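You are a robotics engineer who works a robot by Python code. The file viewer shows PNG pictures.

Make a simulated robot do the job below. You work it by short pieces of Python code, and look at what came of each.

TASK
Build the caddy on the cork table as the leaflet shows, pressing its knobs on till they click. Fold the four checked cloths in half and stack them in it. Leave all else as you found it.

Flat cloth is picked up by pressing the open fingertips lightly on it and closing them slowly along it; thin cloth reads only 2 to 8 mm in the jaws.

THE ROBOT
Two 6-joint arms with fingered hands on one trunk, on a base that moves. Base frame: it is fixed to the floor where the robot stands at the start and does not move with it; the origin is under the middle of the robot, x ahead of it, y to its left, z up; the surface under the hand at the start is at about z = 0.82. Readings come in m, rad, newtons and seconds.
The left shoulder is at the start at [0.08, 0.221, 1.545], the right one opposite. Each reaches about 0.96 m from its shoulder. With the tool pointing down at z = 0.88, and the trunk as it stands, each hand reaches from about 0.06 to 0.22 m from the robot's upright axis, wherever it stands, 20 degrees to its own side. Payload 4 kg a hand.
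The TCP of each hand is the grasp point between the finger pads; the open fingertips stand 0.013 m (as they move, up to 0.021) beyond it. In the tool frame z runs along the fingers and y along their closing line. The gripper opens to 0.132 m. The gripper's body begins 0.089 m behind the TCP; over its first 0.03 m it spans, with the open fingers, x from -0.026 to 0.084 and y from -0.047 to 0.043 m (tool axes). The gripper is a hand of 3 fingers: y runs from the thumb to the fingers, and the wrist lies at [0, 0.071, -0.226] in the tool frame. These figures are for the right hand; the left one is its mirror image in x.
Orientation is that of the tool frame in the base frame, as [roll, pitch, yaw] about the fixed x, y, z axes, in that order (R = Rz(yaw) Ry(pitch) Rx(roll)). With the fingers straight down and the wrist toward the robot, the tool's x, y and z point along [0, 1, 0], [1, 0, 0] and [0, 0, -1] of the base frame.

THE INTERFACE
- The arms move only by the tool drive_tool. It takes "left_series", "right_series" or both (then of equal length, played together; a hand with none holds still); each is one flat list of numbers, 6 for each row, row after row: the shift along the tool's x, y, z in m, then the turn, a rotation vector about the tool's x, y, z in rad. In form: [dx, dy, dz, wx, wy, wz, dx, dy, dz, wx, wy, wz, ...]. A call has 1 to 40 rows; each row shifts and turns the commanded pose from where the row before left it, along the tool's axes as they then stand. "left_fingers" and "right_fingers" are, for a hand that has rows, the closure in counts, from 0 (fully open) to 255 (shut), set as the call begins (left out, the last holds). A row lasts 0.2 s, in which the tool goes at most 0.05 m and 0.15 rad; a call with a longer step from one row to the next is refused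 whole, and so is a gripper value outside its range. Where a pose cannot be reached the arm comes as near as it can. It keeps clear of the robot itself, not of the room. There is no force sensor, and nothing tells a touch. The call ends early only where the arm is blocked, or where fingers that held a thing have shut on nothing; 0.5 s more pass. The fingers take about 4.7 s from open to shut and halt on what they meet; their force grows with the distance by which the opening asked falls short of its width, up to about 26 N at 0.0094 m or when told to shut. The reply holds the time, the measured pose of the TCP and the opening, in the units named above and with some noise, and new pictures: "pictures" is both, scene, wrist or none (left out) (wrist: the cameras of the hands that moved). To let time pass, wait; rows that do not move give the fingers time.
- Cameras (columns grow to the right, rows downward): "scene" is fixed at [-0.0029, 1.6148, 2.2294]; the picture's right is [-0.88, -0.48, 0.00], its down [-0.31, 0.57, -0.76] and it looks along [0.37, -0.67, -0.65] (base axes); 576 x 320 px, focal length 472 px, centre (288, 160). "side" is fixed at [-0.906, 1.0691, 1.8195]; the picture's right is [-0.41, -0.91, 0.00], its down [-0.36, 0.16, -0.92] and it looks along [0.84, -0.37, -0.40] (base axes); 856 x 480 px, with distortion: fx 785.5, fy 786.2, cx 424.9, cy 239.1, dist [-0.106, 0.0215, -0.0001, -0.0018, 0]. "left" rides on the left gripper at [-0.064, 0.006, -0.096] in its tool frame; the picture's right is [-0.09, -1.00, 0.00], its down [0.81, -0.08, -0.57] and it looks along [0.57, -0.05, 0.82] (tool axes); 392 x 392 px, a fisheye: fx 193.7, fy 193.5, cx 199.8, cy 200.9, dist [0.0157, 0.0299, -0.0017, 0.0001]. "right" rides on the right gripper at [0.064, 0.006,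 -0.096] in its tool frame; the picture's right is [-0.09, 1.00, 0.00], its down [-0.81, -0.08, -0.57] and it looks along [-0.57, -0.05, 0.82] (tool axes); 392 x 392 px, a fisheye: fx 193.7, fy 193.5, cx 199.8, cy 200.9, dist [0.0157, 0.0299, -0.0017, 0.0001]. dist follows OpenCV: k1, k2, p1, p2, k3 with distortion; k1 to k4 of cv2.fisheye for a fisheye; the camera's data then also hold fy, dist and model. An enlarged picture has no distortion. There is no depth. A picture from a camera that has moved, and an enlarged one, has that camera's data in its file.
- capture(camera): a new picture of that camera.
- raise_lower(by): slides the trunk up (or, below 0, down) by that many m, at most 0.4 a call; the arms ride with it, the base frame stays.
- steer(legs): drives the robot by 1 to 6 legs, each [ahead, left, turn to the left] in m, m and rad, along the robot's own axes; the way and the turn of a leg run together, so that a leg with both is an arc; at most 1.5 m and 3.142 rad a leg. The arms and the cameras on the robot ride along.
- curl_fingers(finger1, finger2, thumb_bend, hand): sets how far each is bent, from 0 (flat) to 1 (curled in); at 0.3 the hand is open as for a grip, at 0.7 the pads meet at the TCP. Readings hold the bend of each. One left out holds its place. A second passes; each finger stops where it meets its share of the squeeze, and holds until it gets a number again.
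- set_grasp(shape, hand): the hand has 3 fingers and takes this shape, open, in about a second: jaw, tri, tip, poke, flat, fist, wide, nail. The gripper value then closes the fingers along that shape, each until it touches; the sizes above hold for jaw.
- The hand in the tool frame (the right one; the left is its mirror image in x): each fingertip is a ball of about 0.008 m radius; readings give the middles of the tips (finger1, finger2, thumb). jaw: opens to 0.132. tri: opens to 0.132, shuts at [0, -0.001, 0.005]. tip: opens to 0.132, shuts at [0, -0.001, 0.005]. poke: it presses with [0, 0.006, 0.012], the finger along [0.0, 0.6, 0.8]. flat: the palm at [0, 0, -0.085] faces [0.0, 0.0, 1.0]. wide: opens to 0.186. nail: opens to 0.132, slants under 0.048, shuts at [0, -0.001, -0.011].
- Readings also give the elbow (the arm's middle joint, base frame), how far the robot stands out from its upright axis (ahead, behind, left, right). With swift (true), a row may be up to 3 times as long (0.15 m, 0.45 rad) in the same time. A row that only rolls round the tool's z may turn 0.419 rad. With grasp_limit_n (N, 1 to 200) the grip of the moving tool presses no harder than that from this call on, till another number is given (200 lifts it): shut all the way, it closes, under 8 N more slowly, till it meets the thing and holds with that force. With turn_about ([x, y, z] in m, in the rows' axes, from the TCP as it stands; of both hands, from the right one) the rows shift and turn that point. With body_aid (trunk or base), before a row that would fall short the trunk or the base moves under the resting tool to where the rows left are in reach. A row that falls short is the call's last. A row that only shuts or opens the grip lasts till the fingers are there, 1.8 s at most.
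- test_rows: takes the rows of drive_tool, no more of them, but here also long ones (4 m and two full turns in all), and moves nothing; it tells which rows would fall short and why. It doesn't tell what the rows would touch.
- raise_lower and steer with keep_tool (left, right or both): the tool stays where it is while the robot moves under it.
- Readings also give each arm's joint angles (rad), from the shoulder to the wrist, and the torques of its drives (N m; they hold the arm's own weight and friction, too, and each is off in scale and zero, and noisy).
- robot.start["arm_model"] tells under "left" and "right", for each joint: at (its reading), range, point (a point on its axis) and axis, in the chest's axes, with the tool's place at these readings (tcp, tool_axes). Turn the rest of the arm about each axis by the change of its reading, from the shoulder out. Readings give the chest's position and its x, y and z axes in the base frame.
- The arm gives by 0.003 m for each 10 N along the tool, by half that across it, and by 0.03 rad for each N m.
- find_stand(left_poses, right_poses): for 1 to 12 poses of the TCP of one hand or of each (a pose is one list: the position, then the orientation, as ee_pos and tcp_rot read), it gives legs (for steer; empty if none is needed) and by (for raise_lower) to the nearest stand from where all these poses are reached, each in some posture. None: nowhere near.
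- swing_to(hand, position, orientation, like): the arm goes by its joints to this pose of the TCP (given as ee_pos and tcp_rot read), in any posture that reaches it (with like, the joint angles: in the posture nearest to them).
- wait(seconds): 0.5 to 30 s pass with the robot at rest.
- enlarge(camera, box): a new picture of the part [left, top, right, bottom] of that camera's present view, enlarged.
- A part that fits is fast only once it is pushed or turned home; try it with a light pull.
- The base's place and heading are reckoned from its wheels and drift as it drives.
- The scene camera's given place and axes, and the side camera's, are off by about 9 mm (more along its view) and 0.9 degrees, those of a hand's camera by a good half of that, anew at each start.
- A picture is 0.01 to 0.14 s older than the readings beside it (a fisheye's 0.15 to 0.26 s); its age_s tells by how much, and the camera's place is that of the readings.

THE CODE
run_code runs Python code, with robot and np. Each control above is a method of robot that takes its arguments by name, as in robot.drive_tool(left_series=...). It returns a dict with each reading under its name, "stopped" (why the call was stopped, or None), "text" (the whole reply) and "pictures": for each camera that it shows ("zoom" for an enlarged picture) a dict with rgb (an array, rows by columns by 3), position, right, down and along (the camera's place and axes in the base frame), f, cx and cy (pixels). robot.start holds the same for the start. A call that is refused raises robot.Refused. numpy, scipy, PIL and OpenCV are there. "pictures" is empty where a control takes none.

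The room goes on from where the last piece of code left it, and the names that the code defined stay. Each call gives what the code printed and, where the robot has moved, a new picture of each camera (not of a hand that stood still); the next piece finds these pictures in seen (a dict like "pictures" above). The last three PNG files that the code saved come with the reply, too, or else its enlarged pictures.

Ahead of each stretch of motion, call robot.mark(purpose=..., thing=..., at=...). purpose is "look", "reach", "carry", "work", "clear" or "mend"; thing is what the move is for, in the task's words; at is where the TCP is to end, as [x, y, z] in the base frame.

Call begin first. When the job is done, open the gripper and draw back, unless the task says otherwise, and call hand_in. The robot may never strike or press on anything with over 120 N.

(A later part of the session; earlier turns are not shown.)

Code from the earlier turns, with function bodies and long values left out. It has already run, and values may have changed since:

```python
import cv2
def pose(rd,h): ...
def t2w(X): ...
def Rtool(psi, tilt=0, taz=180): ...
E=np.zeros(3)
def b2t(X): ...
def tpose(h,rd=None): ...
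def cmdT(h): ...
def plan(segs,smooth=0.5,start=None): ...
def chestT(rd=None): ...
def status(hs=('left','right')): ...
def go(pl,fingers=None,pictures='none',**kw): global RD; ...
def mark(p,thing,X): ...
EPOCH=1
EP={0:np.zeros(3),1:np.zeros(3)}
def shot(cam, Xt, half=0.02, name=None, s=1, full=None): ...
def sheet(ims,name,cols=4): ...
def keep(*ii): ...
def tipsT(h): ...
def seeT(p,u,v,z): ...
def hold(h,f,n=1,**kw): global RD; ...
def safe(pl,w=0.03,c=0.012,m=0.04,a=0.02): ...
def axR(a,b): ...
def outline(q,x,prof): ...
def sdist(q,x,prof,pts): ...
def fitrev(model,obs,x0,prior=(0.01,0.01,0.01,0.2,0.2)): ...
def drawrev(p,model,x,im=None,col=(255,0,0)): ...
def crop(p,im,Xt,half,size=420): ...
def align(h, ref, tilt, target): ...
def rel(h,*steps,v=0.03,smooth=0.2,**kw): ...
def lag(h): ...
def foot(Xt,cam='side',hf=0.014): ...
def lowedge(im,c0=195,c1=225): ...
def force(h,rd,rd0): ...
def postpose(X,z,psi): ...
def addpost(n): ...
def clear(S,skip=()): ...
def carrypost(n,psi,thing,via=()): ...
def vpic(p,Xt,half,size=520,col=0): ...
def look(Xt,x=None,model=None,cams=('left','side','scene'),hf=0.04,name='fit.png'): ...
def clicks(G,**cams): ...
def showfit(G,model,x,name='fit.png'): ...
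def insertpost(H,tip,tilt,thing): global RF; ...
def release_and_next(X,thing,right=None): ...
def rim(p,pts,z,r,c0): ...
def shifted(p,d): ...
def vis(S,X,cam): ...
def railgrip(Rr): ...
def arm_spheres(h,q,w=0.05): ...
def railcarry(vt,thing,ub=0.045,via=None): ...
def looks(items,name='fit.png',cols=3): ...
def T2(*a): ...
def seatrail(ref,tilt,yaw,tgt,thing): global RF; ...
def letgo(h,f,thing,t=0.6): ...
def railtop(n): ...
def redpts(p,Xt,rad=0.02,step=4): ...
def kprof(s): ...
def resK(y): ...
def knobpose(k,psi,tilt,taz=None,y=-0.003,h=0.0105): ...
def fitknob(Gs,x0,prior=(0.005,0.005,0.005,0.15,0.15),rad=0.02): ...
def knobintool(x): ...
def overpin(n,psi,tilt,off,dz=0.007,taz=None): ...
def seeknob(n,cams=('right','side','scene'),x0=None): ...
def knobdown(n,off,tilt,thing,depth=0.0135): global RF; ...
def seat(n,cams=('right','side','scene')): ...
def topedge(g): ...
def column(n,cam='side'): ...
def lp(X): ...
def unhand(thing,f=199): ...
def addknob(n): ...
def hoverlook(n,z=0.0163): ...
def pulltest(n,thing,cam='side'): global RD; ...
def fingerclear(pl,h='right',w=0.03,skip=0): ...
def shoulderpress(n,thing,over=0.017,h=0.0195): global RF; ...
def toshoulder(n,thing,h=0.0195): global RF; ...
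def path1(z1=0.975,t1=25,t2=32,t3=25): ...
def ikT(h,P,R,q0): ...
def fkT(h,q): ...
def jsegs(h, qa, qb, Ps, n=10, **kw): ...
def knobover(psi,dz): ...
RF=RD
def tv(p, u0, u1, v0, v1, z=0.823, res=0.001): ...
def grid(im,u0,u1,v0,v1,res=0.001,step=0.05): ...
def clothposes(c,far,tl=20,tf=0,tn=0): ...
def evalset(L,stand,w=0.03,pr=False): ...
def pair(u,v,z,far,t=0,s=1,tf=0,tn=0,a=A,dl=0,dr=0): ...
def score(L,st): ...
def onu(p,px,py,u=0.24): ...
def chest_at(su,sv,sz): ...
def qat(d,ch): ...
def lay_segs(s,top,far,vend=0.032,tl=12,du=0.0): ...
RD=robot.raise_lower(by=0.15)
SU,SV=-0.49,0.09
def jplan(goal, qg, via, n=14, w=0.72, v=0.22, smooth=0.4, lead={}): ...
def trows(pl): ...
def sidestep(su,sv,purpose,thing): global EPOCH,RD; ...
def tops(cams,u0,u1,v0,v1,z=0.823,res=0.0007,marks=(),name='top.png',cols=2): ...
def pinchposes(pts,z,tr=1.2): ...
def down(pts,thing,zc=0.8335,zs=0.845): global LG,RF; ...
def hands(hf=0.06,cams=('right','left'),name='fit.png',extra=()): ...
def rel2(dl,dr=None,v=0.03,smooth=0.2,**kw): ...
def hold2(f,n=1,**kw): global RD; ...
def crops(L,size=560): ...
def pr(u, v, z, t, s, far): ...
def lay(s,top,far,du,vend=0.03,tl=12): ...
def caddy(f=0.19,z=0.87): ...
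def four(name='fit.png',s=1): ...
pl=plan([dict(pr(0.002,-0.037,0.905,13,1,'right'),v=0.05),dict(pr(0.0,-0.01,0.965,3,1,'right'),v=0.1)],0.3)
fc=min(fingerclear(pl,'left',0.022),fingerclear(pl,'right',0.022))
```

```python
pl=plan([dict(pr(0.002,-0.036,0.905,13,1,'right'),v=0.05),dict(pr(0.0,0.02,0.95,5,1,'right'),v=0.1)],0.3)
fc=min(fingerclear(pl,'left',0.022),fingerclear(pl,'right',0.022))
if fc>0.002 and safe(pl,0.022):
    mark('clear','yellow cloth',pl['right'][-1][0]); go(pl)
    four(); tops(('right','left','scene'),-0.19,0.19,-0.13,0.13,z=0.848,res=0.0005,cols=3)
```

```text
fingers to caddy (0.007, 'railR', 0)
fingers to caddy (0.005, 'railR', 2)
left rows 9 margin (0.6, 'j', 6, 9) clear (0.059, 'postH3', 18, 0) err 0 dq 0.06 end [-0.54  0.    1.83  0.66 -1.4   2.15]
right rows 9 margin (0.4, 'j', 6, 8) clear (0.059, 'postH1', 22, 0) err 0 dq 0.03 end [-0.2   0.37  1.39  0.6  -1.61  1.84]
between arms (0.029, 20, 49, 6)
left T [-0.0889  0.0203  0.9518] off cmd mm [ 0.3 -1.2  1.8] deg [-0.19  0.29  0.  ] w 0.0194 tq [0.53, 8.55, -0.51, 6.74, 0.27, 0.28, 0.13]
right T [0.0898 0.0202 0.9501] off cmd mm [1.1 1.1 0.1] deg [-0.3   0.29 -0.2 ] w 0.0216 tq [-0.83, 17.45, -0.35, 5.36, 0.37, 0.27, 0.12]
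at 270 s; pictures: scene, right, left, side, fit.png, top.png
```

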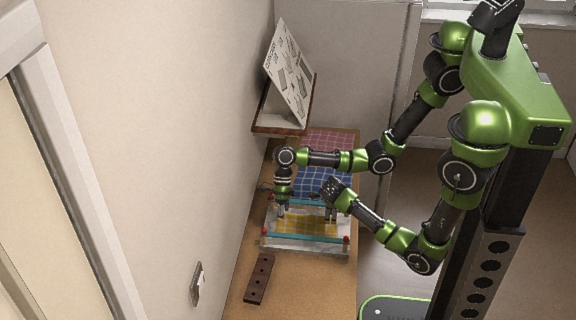

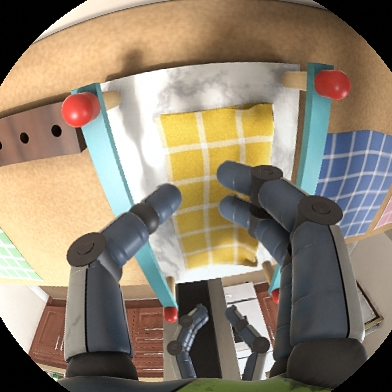

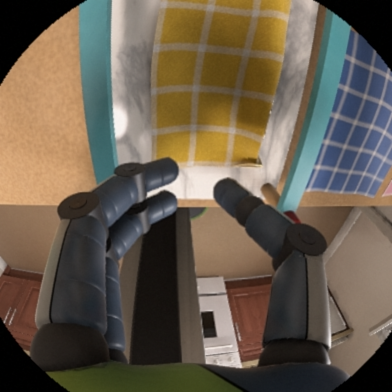

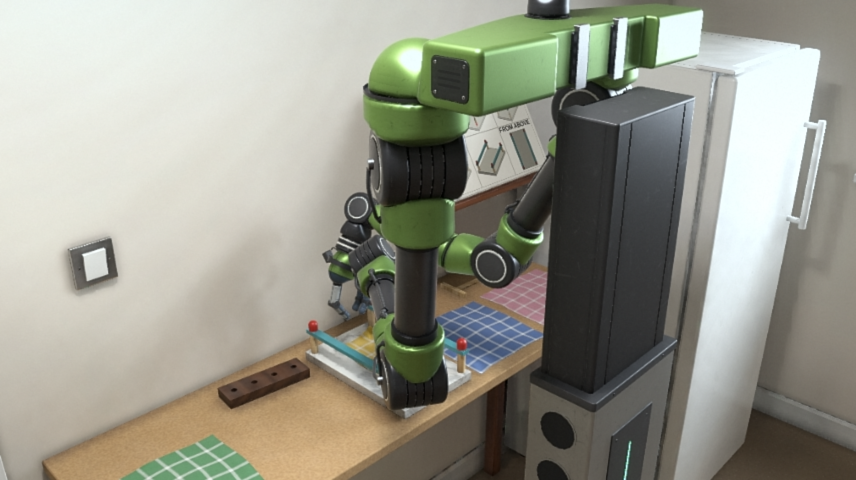

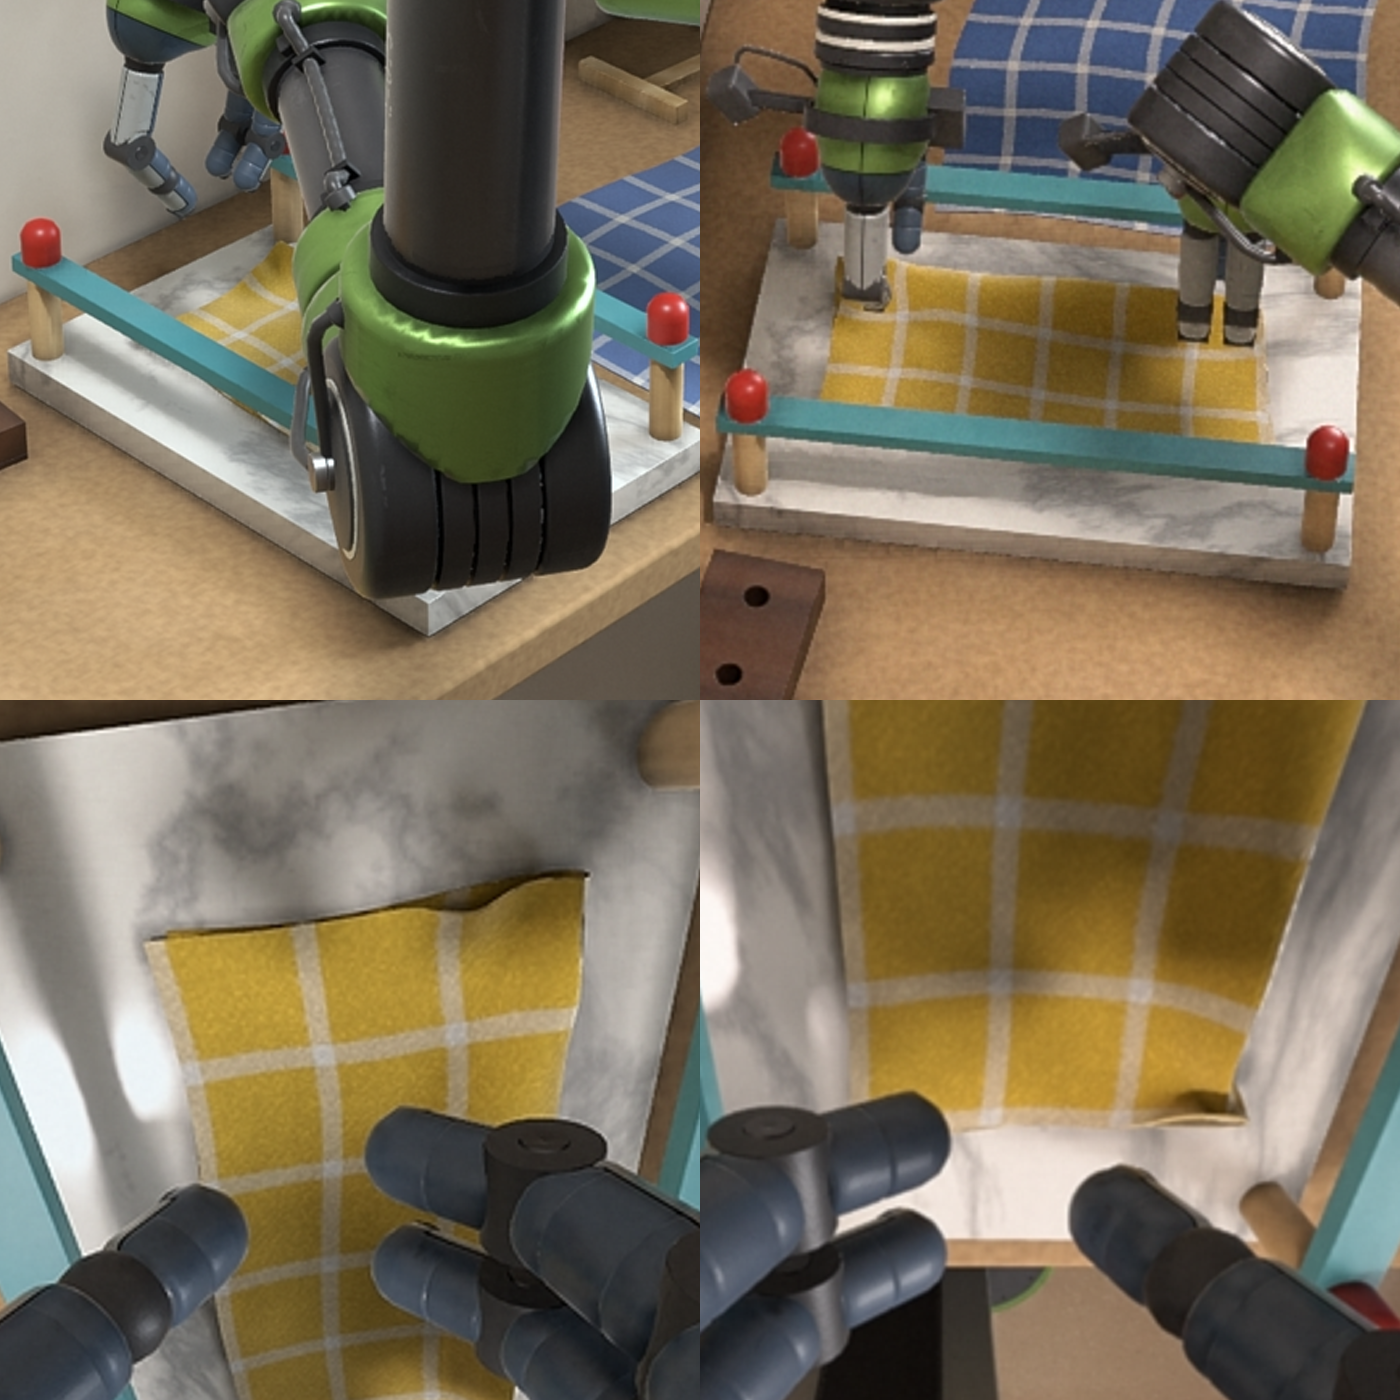

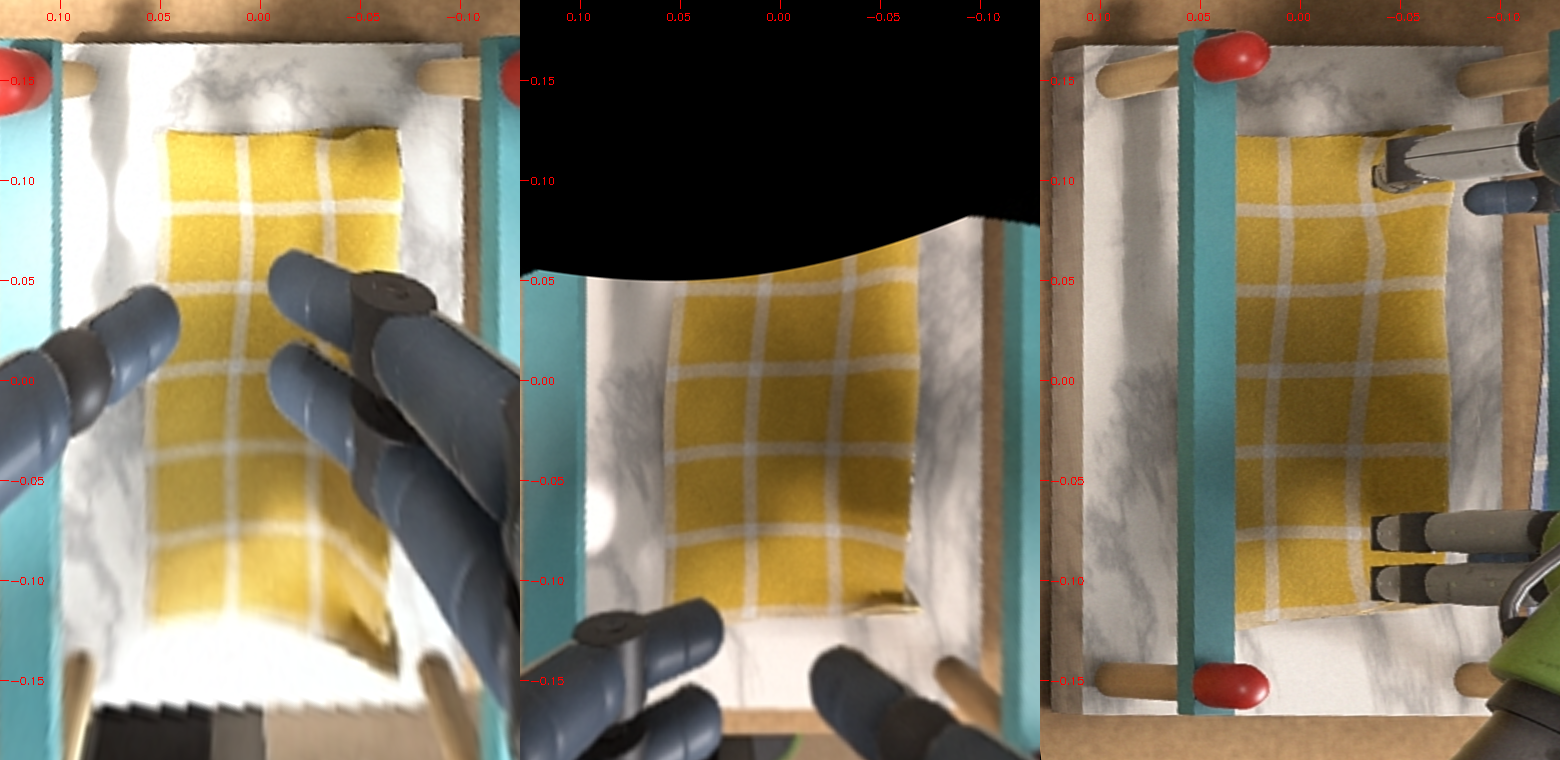

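```python
X=np.array([-0.112,-0.055,0.855]); G={}; ims=[]
for i,c in enumerate(('left','right','scene')):
    g=shot(c,X,0.05,s=2); G[c]=vpic(g,X,0.04,560,i); G[c]['row']=0; ims.append(G[c]['rgb'])
sheet(ims,'fit.png',3)
```

```text
at 270 s; pictures: fit.png
```

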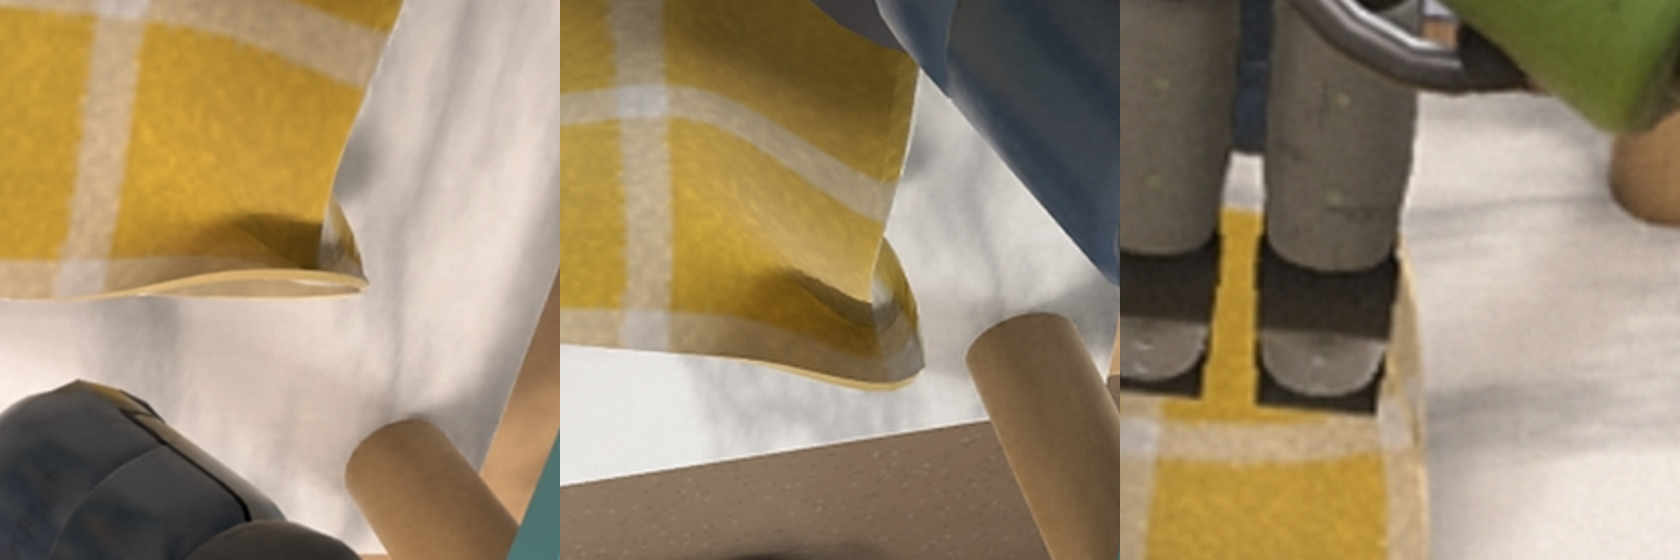

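```python
dH=pair(-0.041,0.265,0.955,'right'); pl=plan([dict(dH,v=0.18)],0.4)
fc=min(fingerclear(pl,'left',0.05),fingerclear(pl,'right',0.05))
if fc>0.01 and safe(pl,0.05):
    mark('reach','green cloth',np.array([0.054,0.541,0.955])); go(pl,fingers={'left':158,'right':158})
    sidestep(SU,chestT()[0][1]+0.2797,'reach','green cloth')
    GM=[(0.081,0.666),(0.076,0.418),(-0.175,0.4265),(-0.171,0.674),(0.054,0.543),(-0.136,0.549)]
    tops(('right','left','side'),-0.22,0.13,0.36,0.73,marks=GM,cols=3); print(RD['left_fingertips'],RD['right_fingertips'])
```

```text
fingers to caddy (0.025, 'postH3', 2)
fingers to caddy (0.031, 'railL', 2)
left rows 9 margin (0.15, 'j', 6, 9) clear (0.104, 'postH3', 18, 3) err 0 dq 0.11 end [ 0.1  -0.26  2.12  0.73 -1.86  1.69]
right rows 9 margin (0.4, 'j', 6, 0) clear (0.062, 'wall', 22, 0) err 0 dq 0.06 end [-0.61  0.55  1.1   0.59 -1.26  2.11]
between arms (0.029, 20, 49, 0)
left T [-0.1362  0.2639  0.9558] off cmd mm [-0.2 -1.1  0.8] deg [-0.21  0.52  0.06] w 0.0496 tq [0.68, 4.18, -0.61, 6.03, 0.62, 0.14, 0.11]
right T [0.056  0.267  0.9546] off cmd mm [ 2.   2.  -0.4] deg [-0.21  0.23 -0.03] w 0.0502 tq [-0.68, 19.83, -0.29, 6.05, 0.31, 0.42, 0.08]
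None 275.2
[-0.4883  0.3665  1.4902] -0.14
left T [-0.1335  0.5408  0.9562] off cmd mm [ 0.6 -1.9  0.8] deg [-0.14  0.52 -0.02] w 0.0496 tq [1.01, 4.92, -0.68, 6.02, 0.58, -0.05, 0.06]
right T [0.0581 0.5428 0.9549] off cmd mm [ 2.2  0.6 -0.5] deg [-0.09  0.29 -0.11] w 0.0502 tq [-1.97, 20.87, -0.32, 5.87, 0.22, 0.56, 0.14]
[[-0.0121, 0.0332, 0.0049], [0.0124, 0.0333, 0.0067], [-0.0001, -0.0346, 0.0035]] [[0.0119, 0.0331, 0.0054], [-0.0112, 0.0333, 0.0046], [-0.0003, -0.0344, 0.0042]]
at 275 s; pictures: scene, right, left, side, top.png
```

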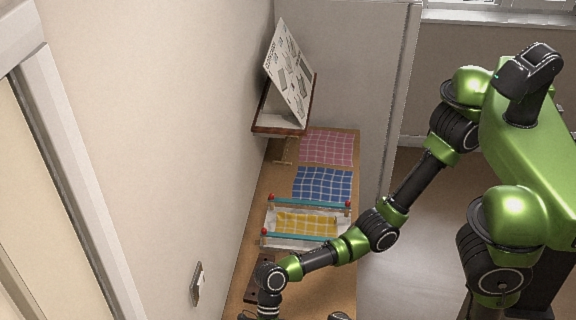

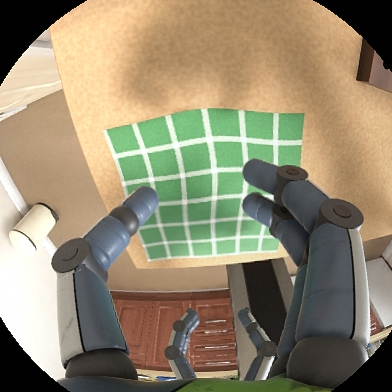

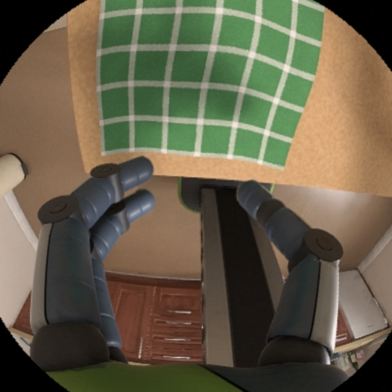

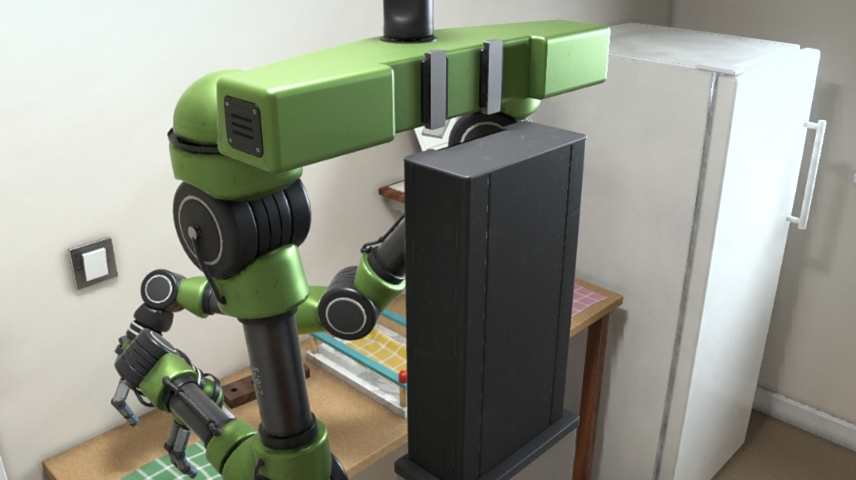

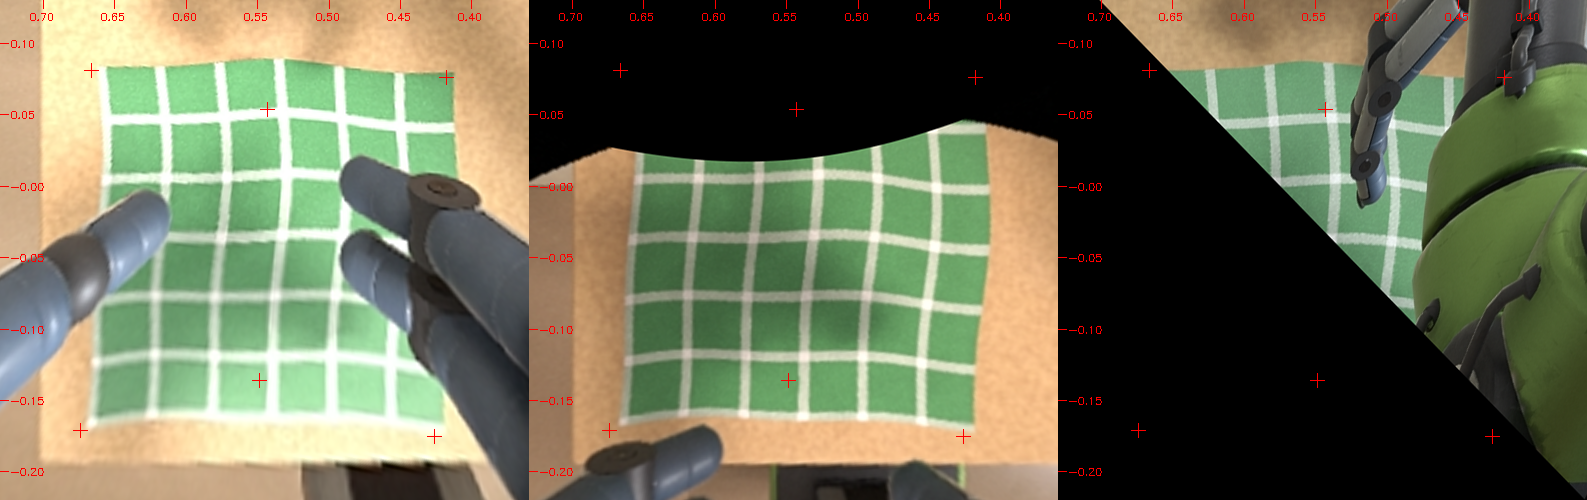

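```python
def rereg(du,dv):
    d=t2w(np.array([-du,-dv,0.]))-t2w(np.zeros(3)); E[:2]+=d[:2]; EP[EPOCH]=E.copy()
a=tpose('right')[0]; rereg(0.003,-0.0063); print(tpose('right')[0]-a)
def down(pts,far,thing,zc=0.8295,zs=0.845):
    global RF,LG
    RF=RD; LG={h:lag(h) for h in pts}
    pts={h:np.array(pts[h])+([0,-0.002 if far=='right' else 0.002] if h==far else 0) for h in pts}
    R={'left':Rtool(90,0.6,-90),'right':Rtool(-90,1.0,90)}
    d1,d2=[{h:(np.array([*pts[h],z])-lag(h)*[1,1,0],R[h]) for h in pts} for z in(zs,zc)]
    pl=plan([dict(d1,v=0.11),dict(d2,v=0.025)],0.3)
    if safe(pl,0.05):
        mark('reach',thing,d2['right'][0]); go(pl)
        for h in pts: print(h,'lag change',np.round((lag(h)-LG[h])*1000,1),'tips',np.round(tipsT(h),4).tolist())
        return True
def handviews(f=0.075,size=600,name='fit.png',more=()):
    sheet(crops([(h,tpose(h)[0]-[0,0,0.005],f) for h in('right','left')]+list(more),size),name,2)
down({'right':(0.051,0.542),'left':(-0.133,0.5475)},'right','green cloth'); handviews()
```

```text
[-0.003   0.0063  0.    ]
left rows 10 margin (0.15, 'j', 6, 0) clear (0.085, 'table', 18, 10) err 0 dq 0.06 end [ 0.09 -0.25  1.75  0.69 -1.57  1.46]
right rows 10 margin (0.46, 'j', 4, 10) clear (0.085, 'table', 18, 10) err 0 dq 0.11 end [-0.61  0.68  0.5   0.73 -0.89  1.79]
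between arms (0.047, 22, 21, 6)
left T [-0.1339  0.5489  0.835 ] off cmd mm [-0.4 -0.5  5.5] deg [-0.39  0.29 -0.05] w 0.0508 tq [0.57, 0.13, -0.57, 2.47, -0.14, 0.2, -0.06]
right T [0.0504 0.5435 0.8345] off cmd mm [1.6 4.1 5. ] deg [ 0.28  0.11 -0.03] w 0.0502 tq [0.28, 15.19, -0.35, 1.93, -0.75, 1.03, -0.24]
right lag change [-0.6  3.5  5.5] tips [[0.0627, 0.5093, 0.8301], [0.0392, 0.5101, 0.8303], [0.0499, 0.5763, 0.8287]]
left lag change [-0.9  1.4  4.7] tips [[-0.1218, 0.5821, 0.8302], [-0.1458, 0.5828, 0.8303], [-0.1339, 0.5143, 0.8314]]
at 278 s; pictures: scene, right, left, side, fit.png
```

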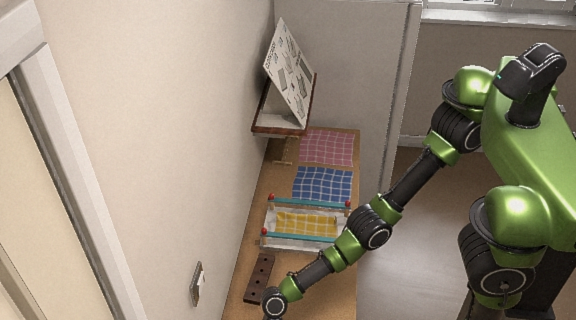

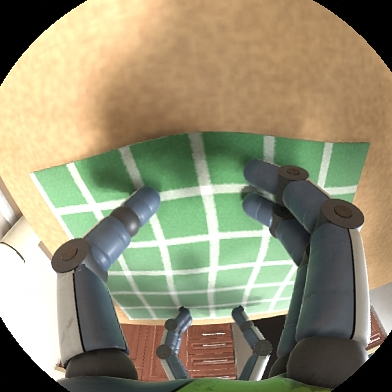

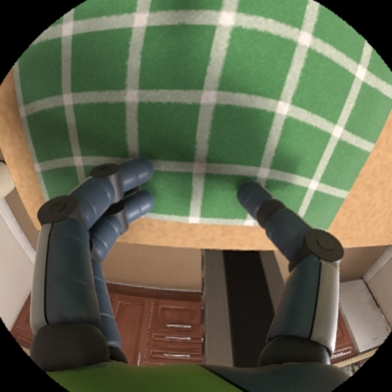

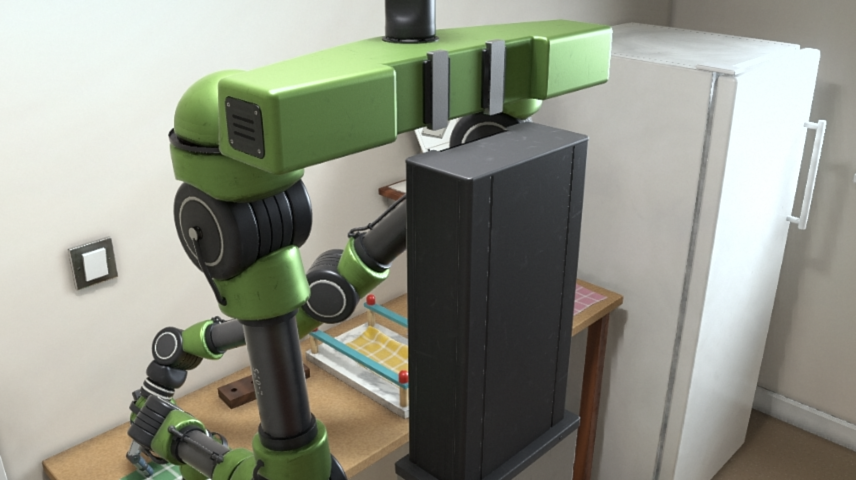

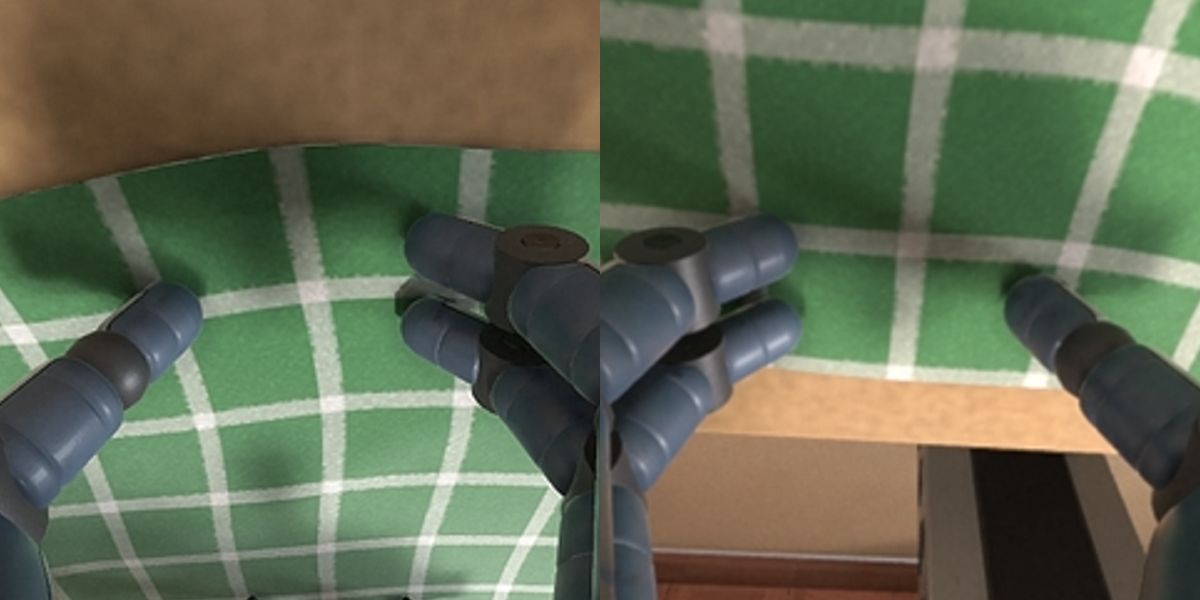

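```python
mark('work','green cloth (pinch)',cmdT('right')[0]); hold2(255,grasp_limit_n=7); handviews()
```

```text
left T [-0.1338  0.5516  0.8338] off cmd mm [-0.2  2.2  4.3] deg [ 0.18  0.4  -0.06] w 0.0336 tq [-1.86, 1.7, -0.55, 2.3, 1.38, 0.21, 0.07]
right T [0.0505 0.5467 0.8338] off cmd mm [1.7 7.3 4.3] deg [0.51 0.11 0.02] w 0.0312 tq [2.81, 13.86, -0.29, 1.11, -1.63, 0.57, -0.12]
[[-0.0123, 0.0196, 0.0036], [0.0127, 0.0283, 0.0045], [0.0, -0.019, 0.0023]] [[0.0113, 0.0192, 0.0041], [-0.0123, 0.0078, 0.0034], [0.0, -0.0301, 0.0028]] 280.6
at 281 s; pictures: scene, right, left, side, fit.png
```

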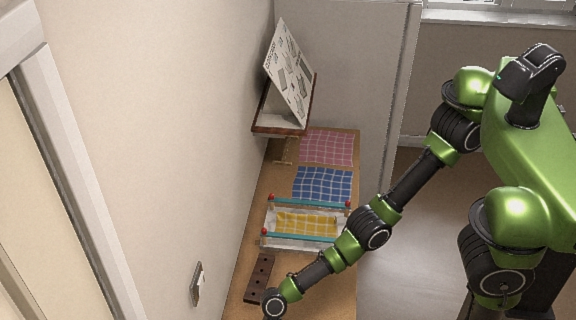

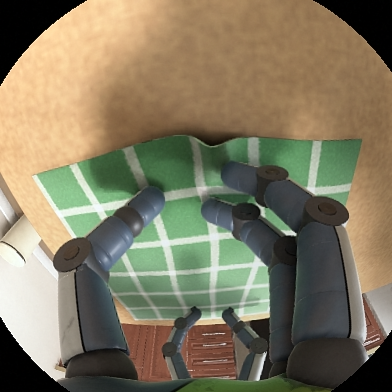

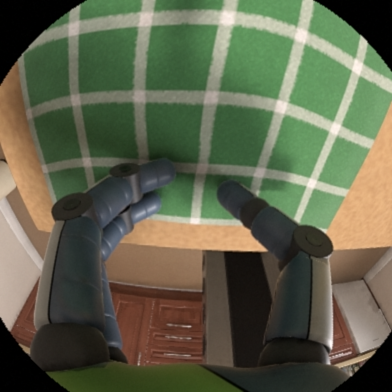

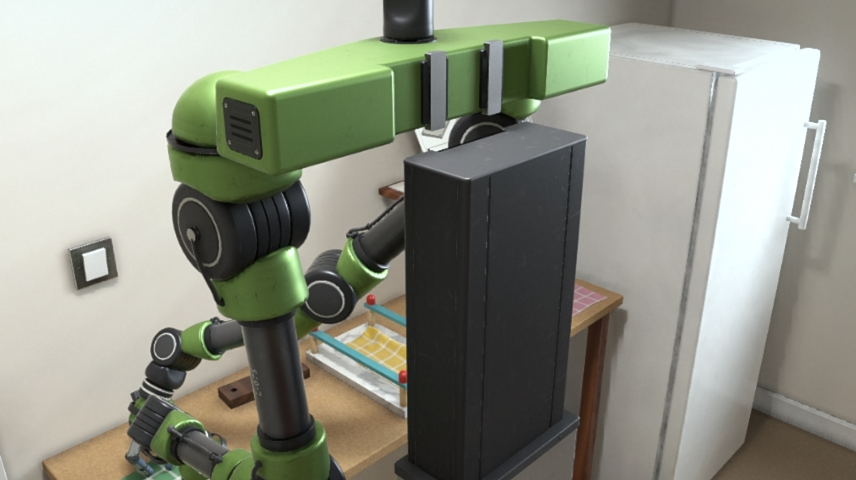

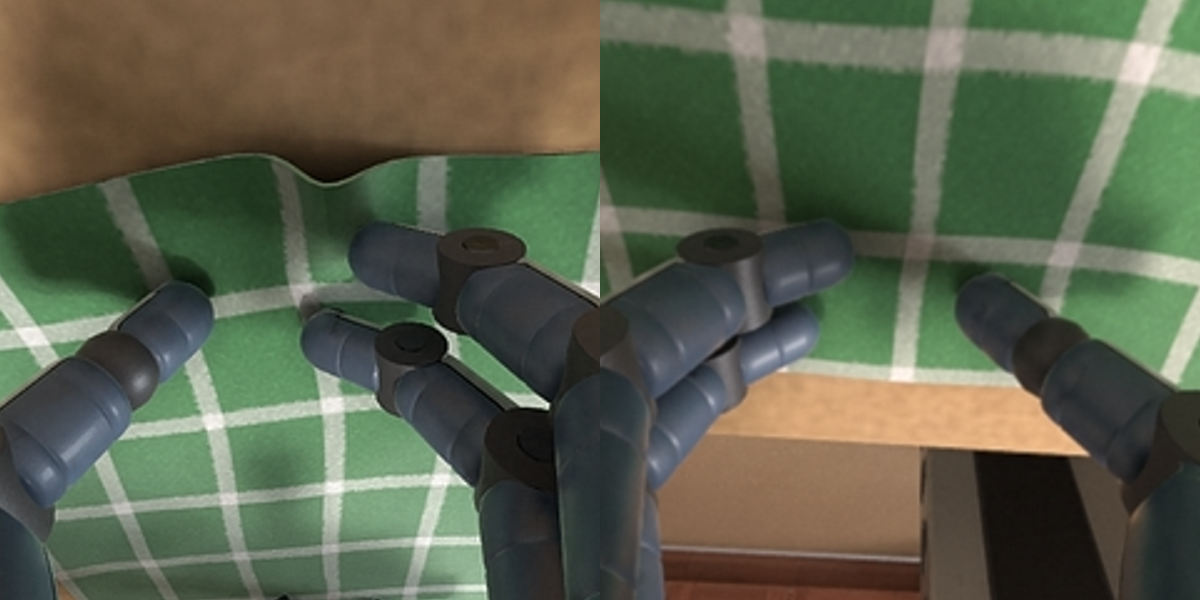

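```python
mark('mend','green cloth',cmdT('right')[0]+[0,0,0.008])
rel2([0,0,0.008],v=0.02,fingers={'left':139,'right':139},grasp_limit_n=200)
def avgtips(n=12):
    A_={h:[] for h in('left','right')}; B_={h:[] for h in A_}
    for i in range(n):
        r=robot.capture(camera='scene')
        if 'left_fingertips' not in r: print('no readings',list(r)); return
        for h in A_:
            P,R=pose(r,h); t=np.array(r[h+'_fingertips']); A_[h].append(t); B_[h].append([b2t(P+R@x) for x in t])
    for h in A_: print(h,'tool',np.round(np.mean(A_[h],0),4).tolist(),'sd',np.round(np.std(A_[h],0)[:,2],4),'T',np.round(np.mean(B_[h],0),4).tolist())
    return {h:np.mean(B_[h],0) for h in A_}
TP=avgtips(); handviews()
```

```text
left T [-0.1341  0.5491  0.8383] off cmd mm [-0.5 -0.3  0.8] deg [-0.39  0.52 -0.05] w 0.0628 tq [0.69, 4.0, -0.72, 6.45, 0.59, -0.07, 0.07]
right T [0.05   0.5422 0.837 ] off cmd mm [ 1.2  2.9 -0.5] deg [-0.41  0.29 -0.15] w 0.0634 tq [-1.43, 20.47, -0.33, 5.03, 0.19, 0.46, 0.15]
no readings ['stopped', 'text', 'taken', 'pictures']
at 282 s; pictures: scene, right, left, side, fit.png
```

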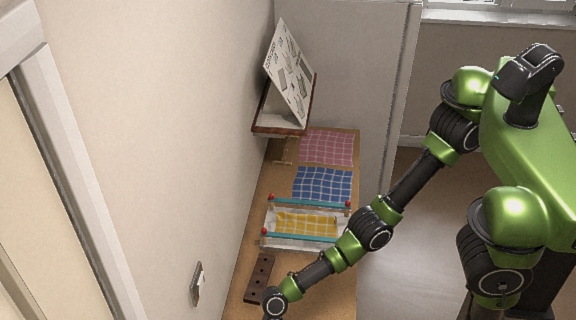

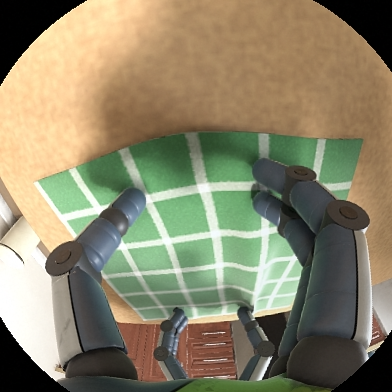

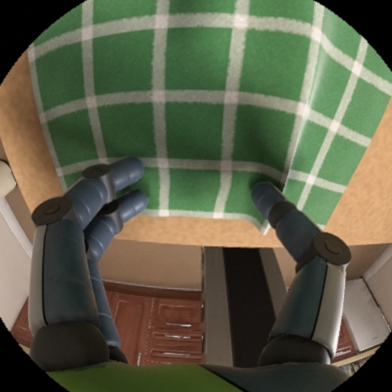

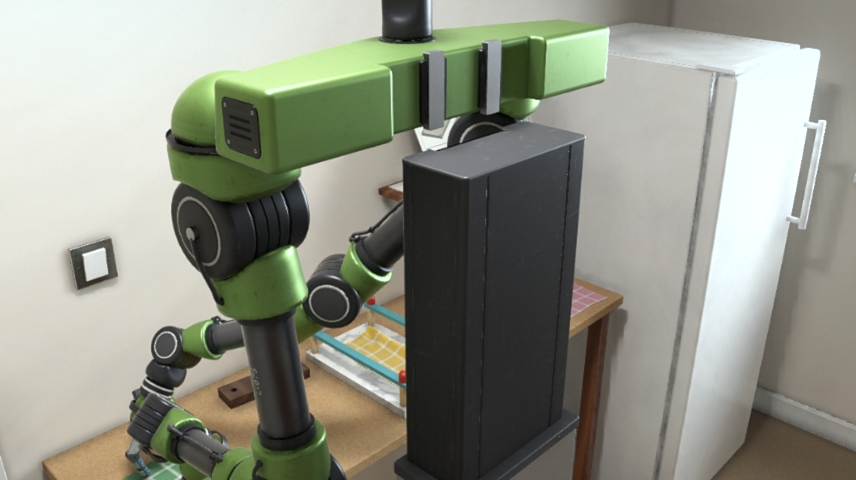

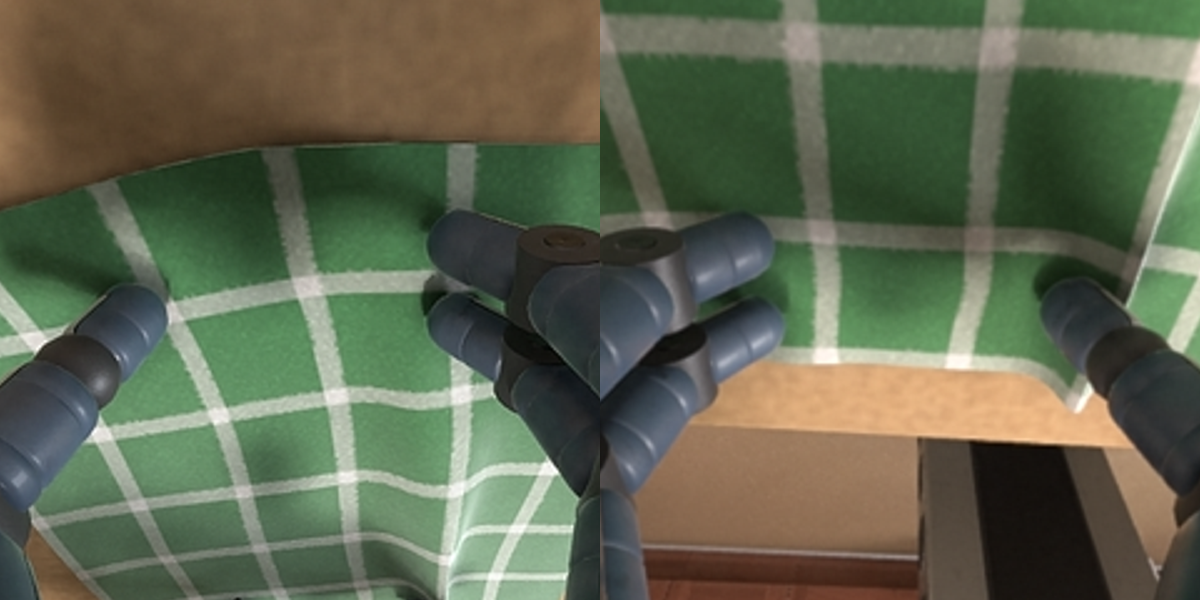

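```python
print({h:np.round(tipsT(h),4).tolist() for h in('left','right')},RD['left_fingertips'],RD['right_fingertips'])
ims=[]
for h,u0 in(('right',0.051),('left',-0.133)):
    X=np.array([u0+0.005,0.54,0.823]); g=shot(h,X,0.1,s=2)
    im=grid(tv(g,u0-0.05,u0+0.06,0.46,0.62,0.8225,0.0002),u0-0.05,u0+0.06,0.46,0.62,0.0002,0.02)
    for t in tipsT(h): cv2.drawMarker(im,(int((0.62-t[1])/0.0002),int((u0+0.06-t[0])/0.0002)),(255,0,0),cv2.MARKER_CROSS,14,1)
    ims.append(im)
sheet(ims,'top.png',2)
```

```text
{'left': [[-0.1222, 0.5876, 0.8334], [-0.1463, 0.5865, 0.8331], [-0.1339, 0.5076, 0.834]], 'right': [[0.062, 0.5031, 0.8332], [0.0376, 0.502, 0.8325], [0.0502, 0.583, 0.8314]]} [[-0.0119, 0.0385, 0.0049], [0.0122, 0.0374, 0.0054], [-0.0003, -0.0415, 0.0041]] [[0.0121, 0.039, 0.0047], [-0.0123, 0.0401, 0.0055], [0.0001, -0.0409, 0.0046]]
at 282 s; pictures: top.png
```

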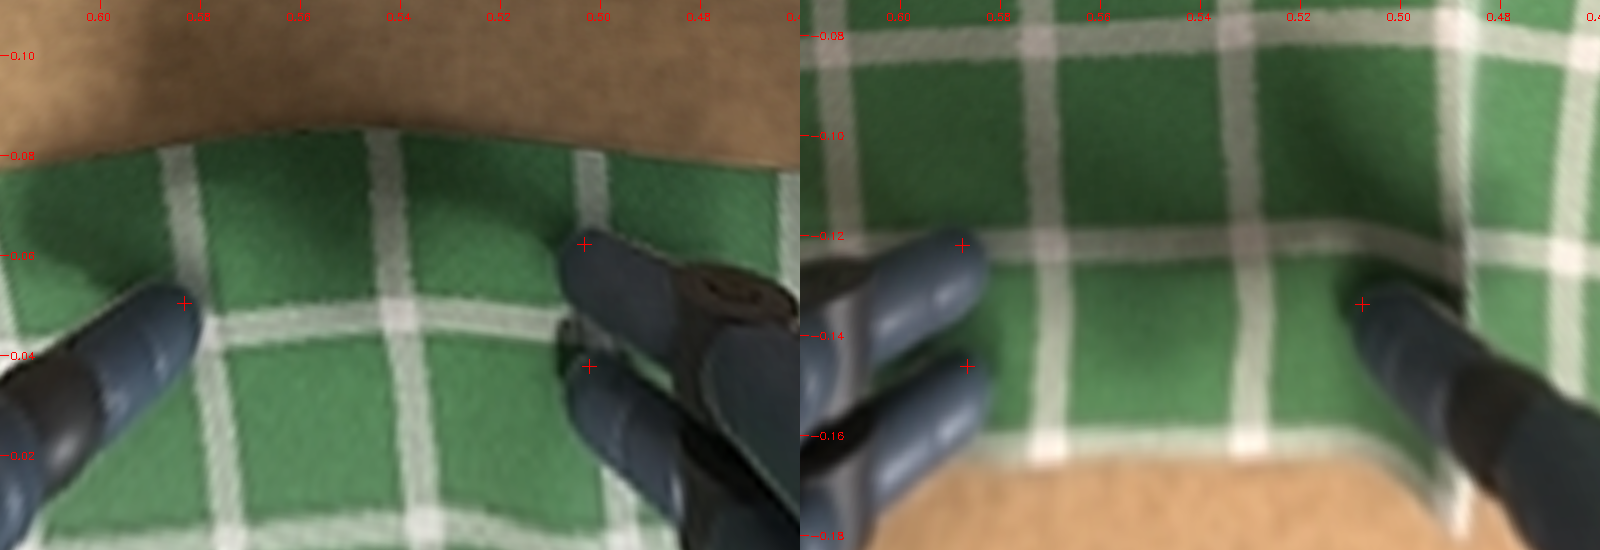

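```python
Pl,_=cmdT('left'); Pr,_=cmdT('right'); Rl=Rtool(90,1.8,-90); Rr=Rtool(-90,0.4,90)
pl=plan([dict(left=([-0.1335,0.5355,0.840],Rl),right=([0.049,0.540,0.8385],Rr),t=0.8),dict(left=([-0.1335,0.5355,0.8285],Rl),right=([0.049,0.5395,0.8285],Rr),v=0.025)],0.2)
mark('mend','green cloth',pl['right'][-1][0]); go(pl,fingers={'left':176,'right':139})
print({h:np.round(tipsT(h),4).tolist() for h in('left','right')}); a=crops([(h,tpose(h)[0]-[0,0,0.005],0.075) for h in('right','left')],600)
mark('work','green cloth (pinch)',cmdT('right')[0])
RD=robot.drive_tool(left_series=[0.]*6,right_series=[0.]*6,left_fingers=215,right_fingers=200,grasp_limit_n=20,pictures='none'); status(['left','right'])
print({h:np.round(tipsT(h),4).tolist() for h in('left','right')},RD['left_fingertips'],RD['right_fingertips'])
sheet(a+crops([(h,tpose(h)[0]-[0,0,0.005],0.075) for h in('right','left')],600),'fit.png',2)
```

```text
left T [-0.1346  0.5345  0.8348] off cmd mm [-1.1 -1.   6.3] deg [-1.02  0.12 -0.05] w 0.0412 tq [0.36, 0.88, -1.08, 2.67, -0.41, 0.62, -0.02]
right T [0.0504 0.5433 0.8345] off cmd mm [1.4 3.8 6. ] deg [ 0.02  0.11 -0.03] w 0.0606 tq [-1.16, 14.18, -0.25, 1.45, -0.65, 0.82, -0.14]
{'left': [[-0.1216, 0.5631, 0.8297], [-0.1465, 0.5626, 0.8298], [-0.1343, 0.5066, 0.8312]], 'right': [[0.0624, 0.5043, 0.83], [0.0379, 0.5056, 0.8297], [0.0501, 0.5822, 0.8301]]}
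left T [-0.1332  0.5356  0.8336] off cmd mm [0.3 0.1 5.1] deg [-0.51  0.29 -0.05] w 0.0112 tq [0.29, 2.47, -0.84, 5.19, 0.29, 0.27, -0.08]
right T [0.053  0.5459 0.8361] off cmd mm [4.  6.4 7.6] deg [-0.38  0.   -0.26] w 0.0268 tq [-0.22, 17.16, -0.34, 3.41, -0.27, 0.65, -0.03]
{'left': [[-0.1211, 0.5468, 0.8298], [-0.1451, 0.5461, 0.8302], [-0.1336, 0.5259, 0.8316]], 'right': [[0.0652, 0.5226, 0.8303], [0.0405, 0.5202, 0.8295], [0.0536, 0.571, 0.8307]]} [[-0.0121, 0.0111, 0.004], [0.0119, 0.0104, 0.0037], [0.0004, -0.0098, 0.0018]] [[0.0123, 0.0231, 0.0061], [-0.0124, 0.0256, 0.0069], [0.0005, -0.0252, 0.0051]]
at 287 s; pictures: scene, right, left, side, fit.png
```

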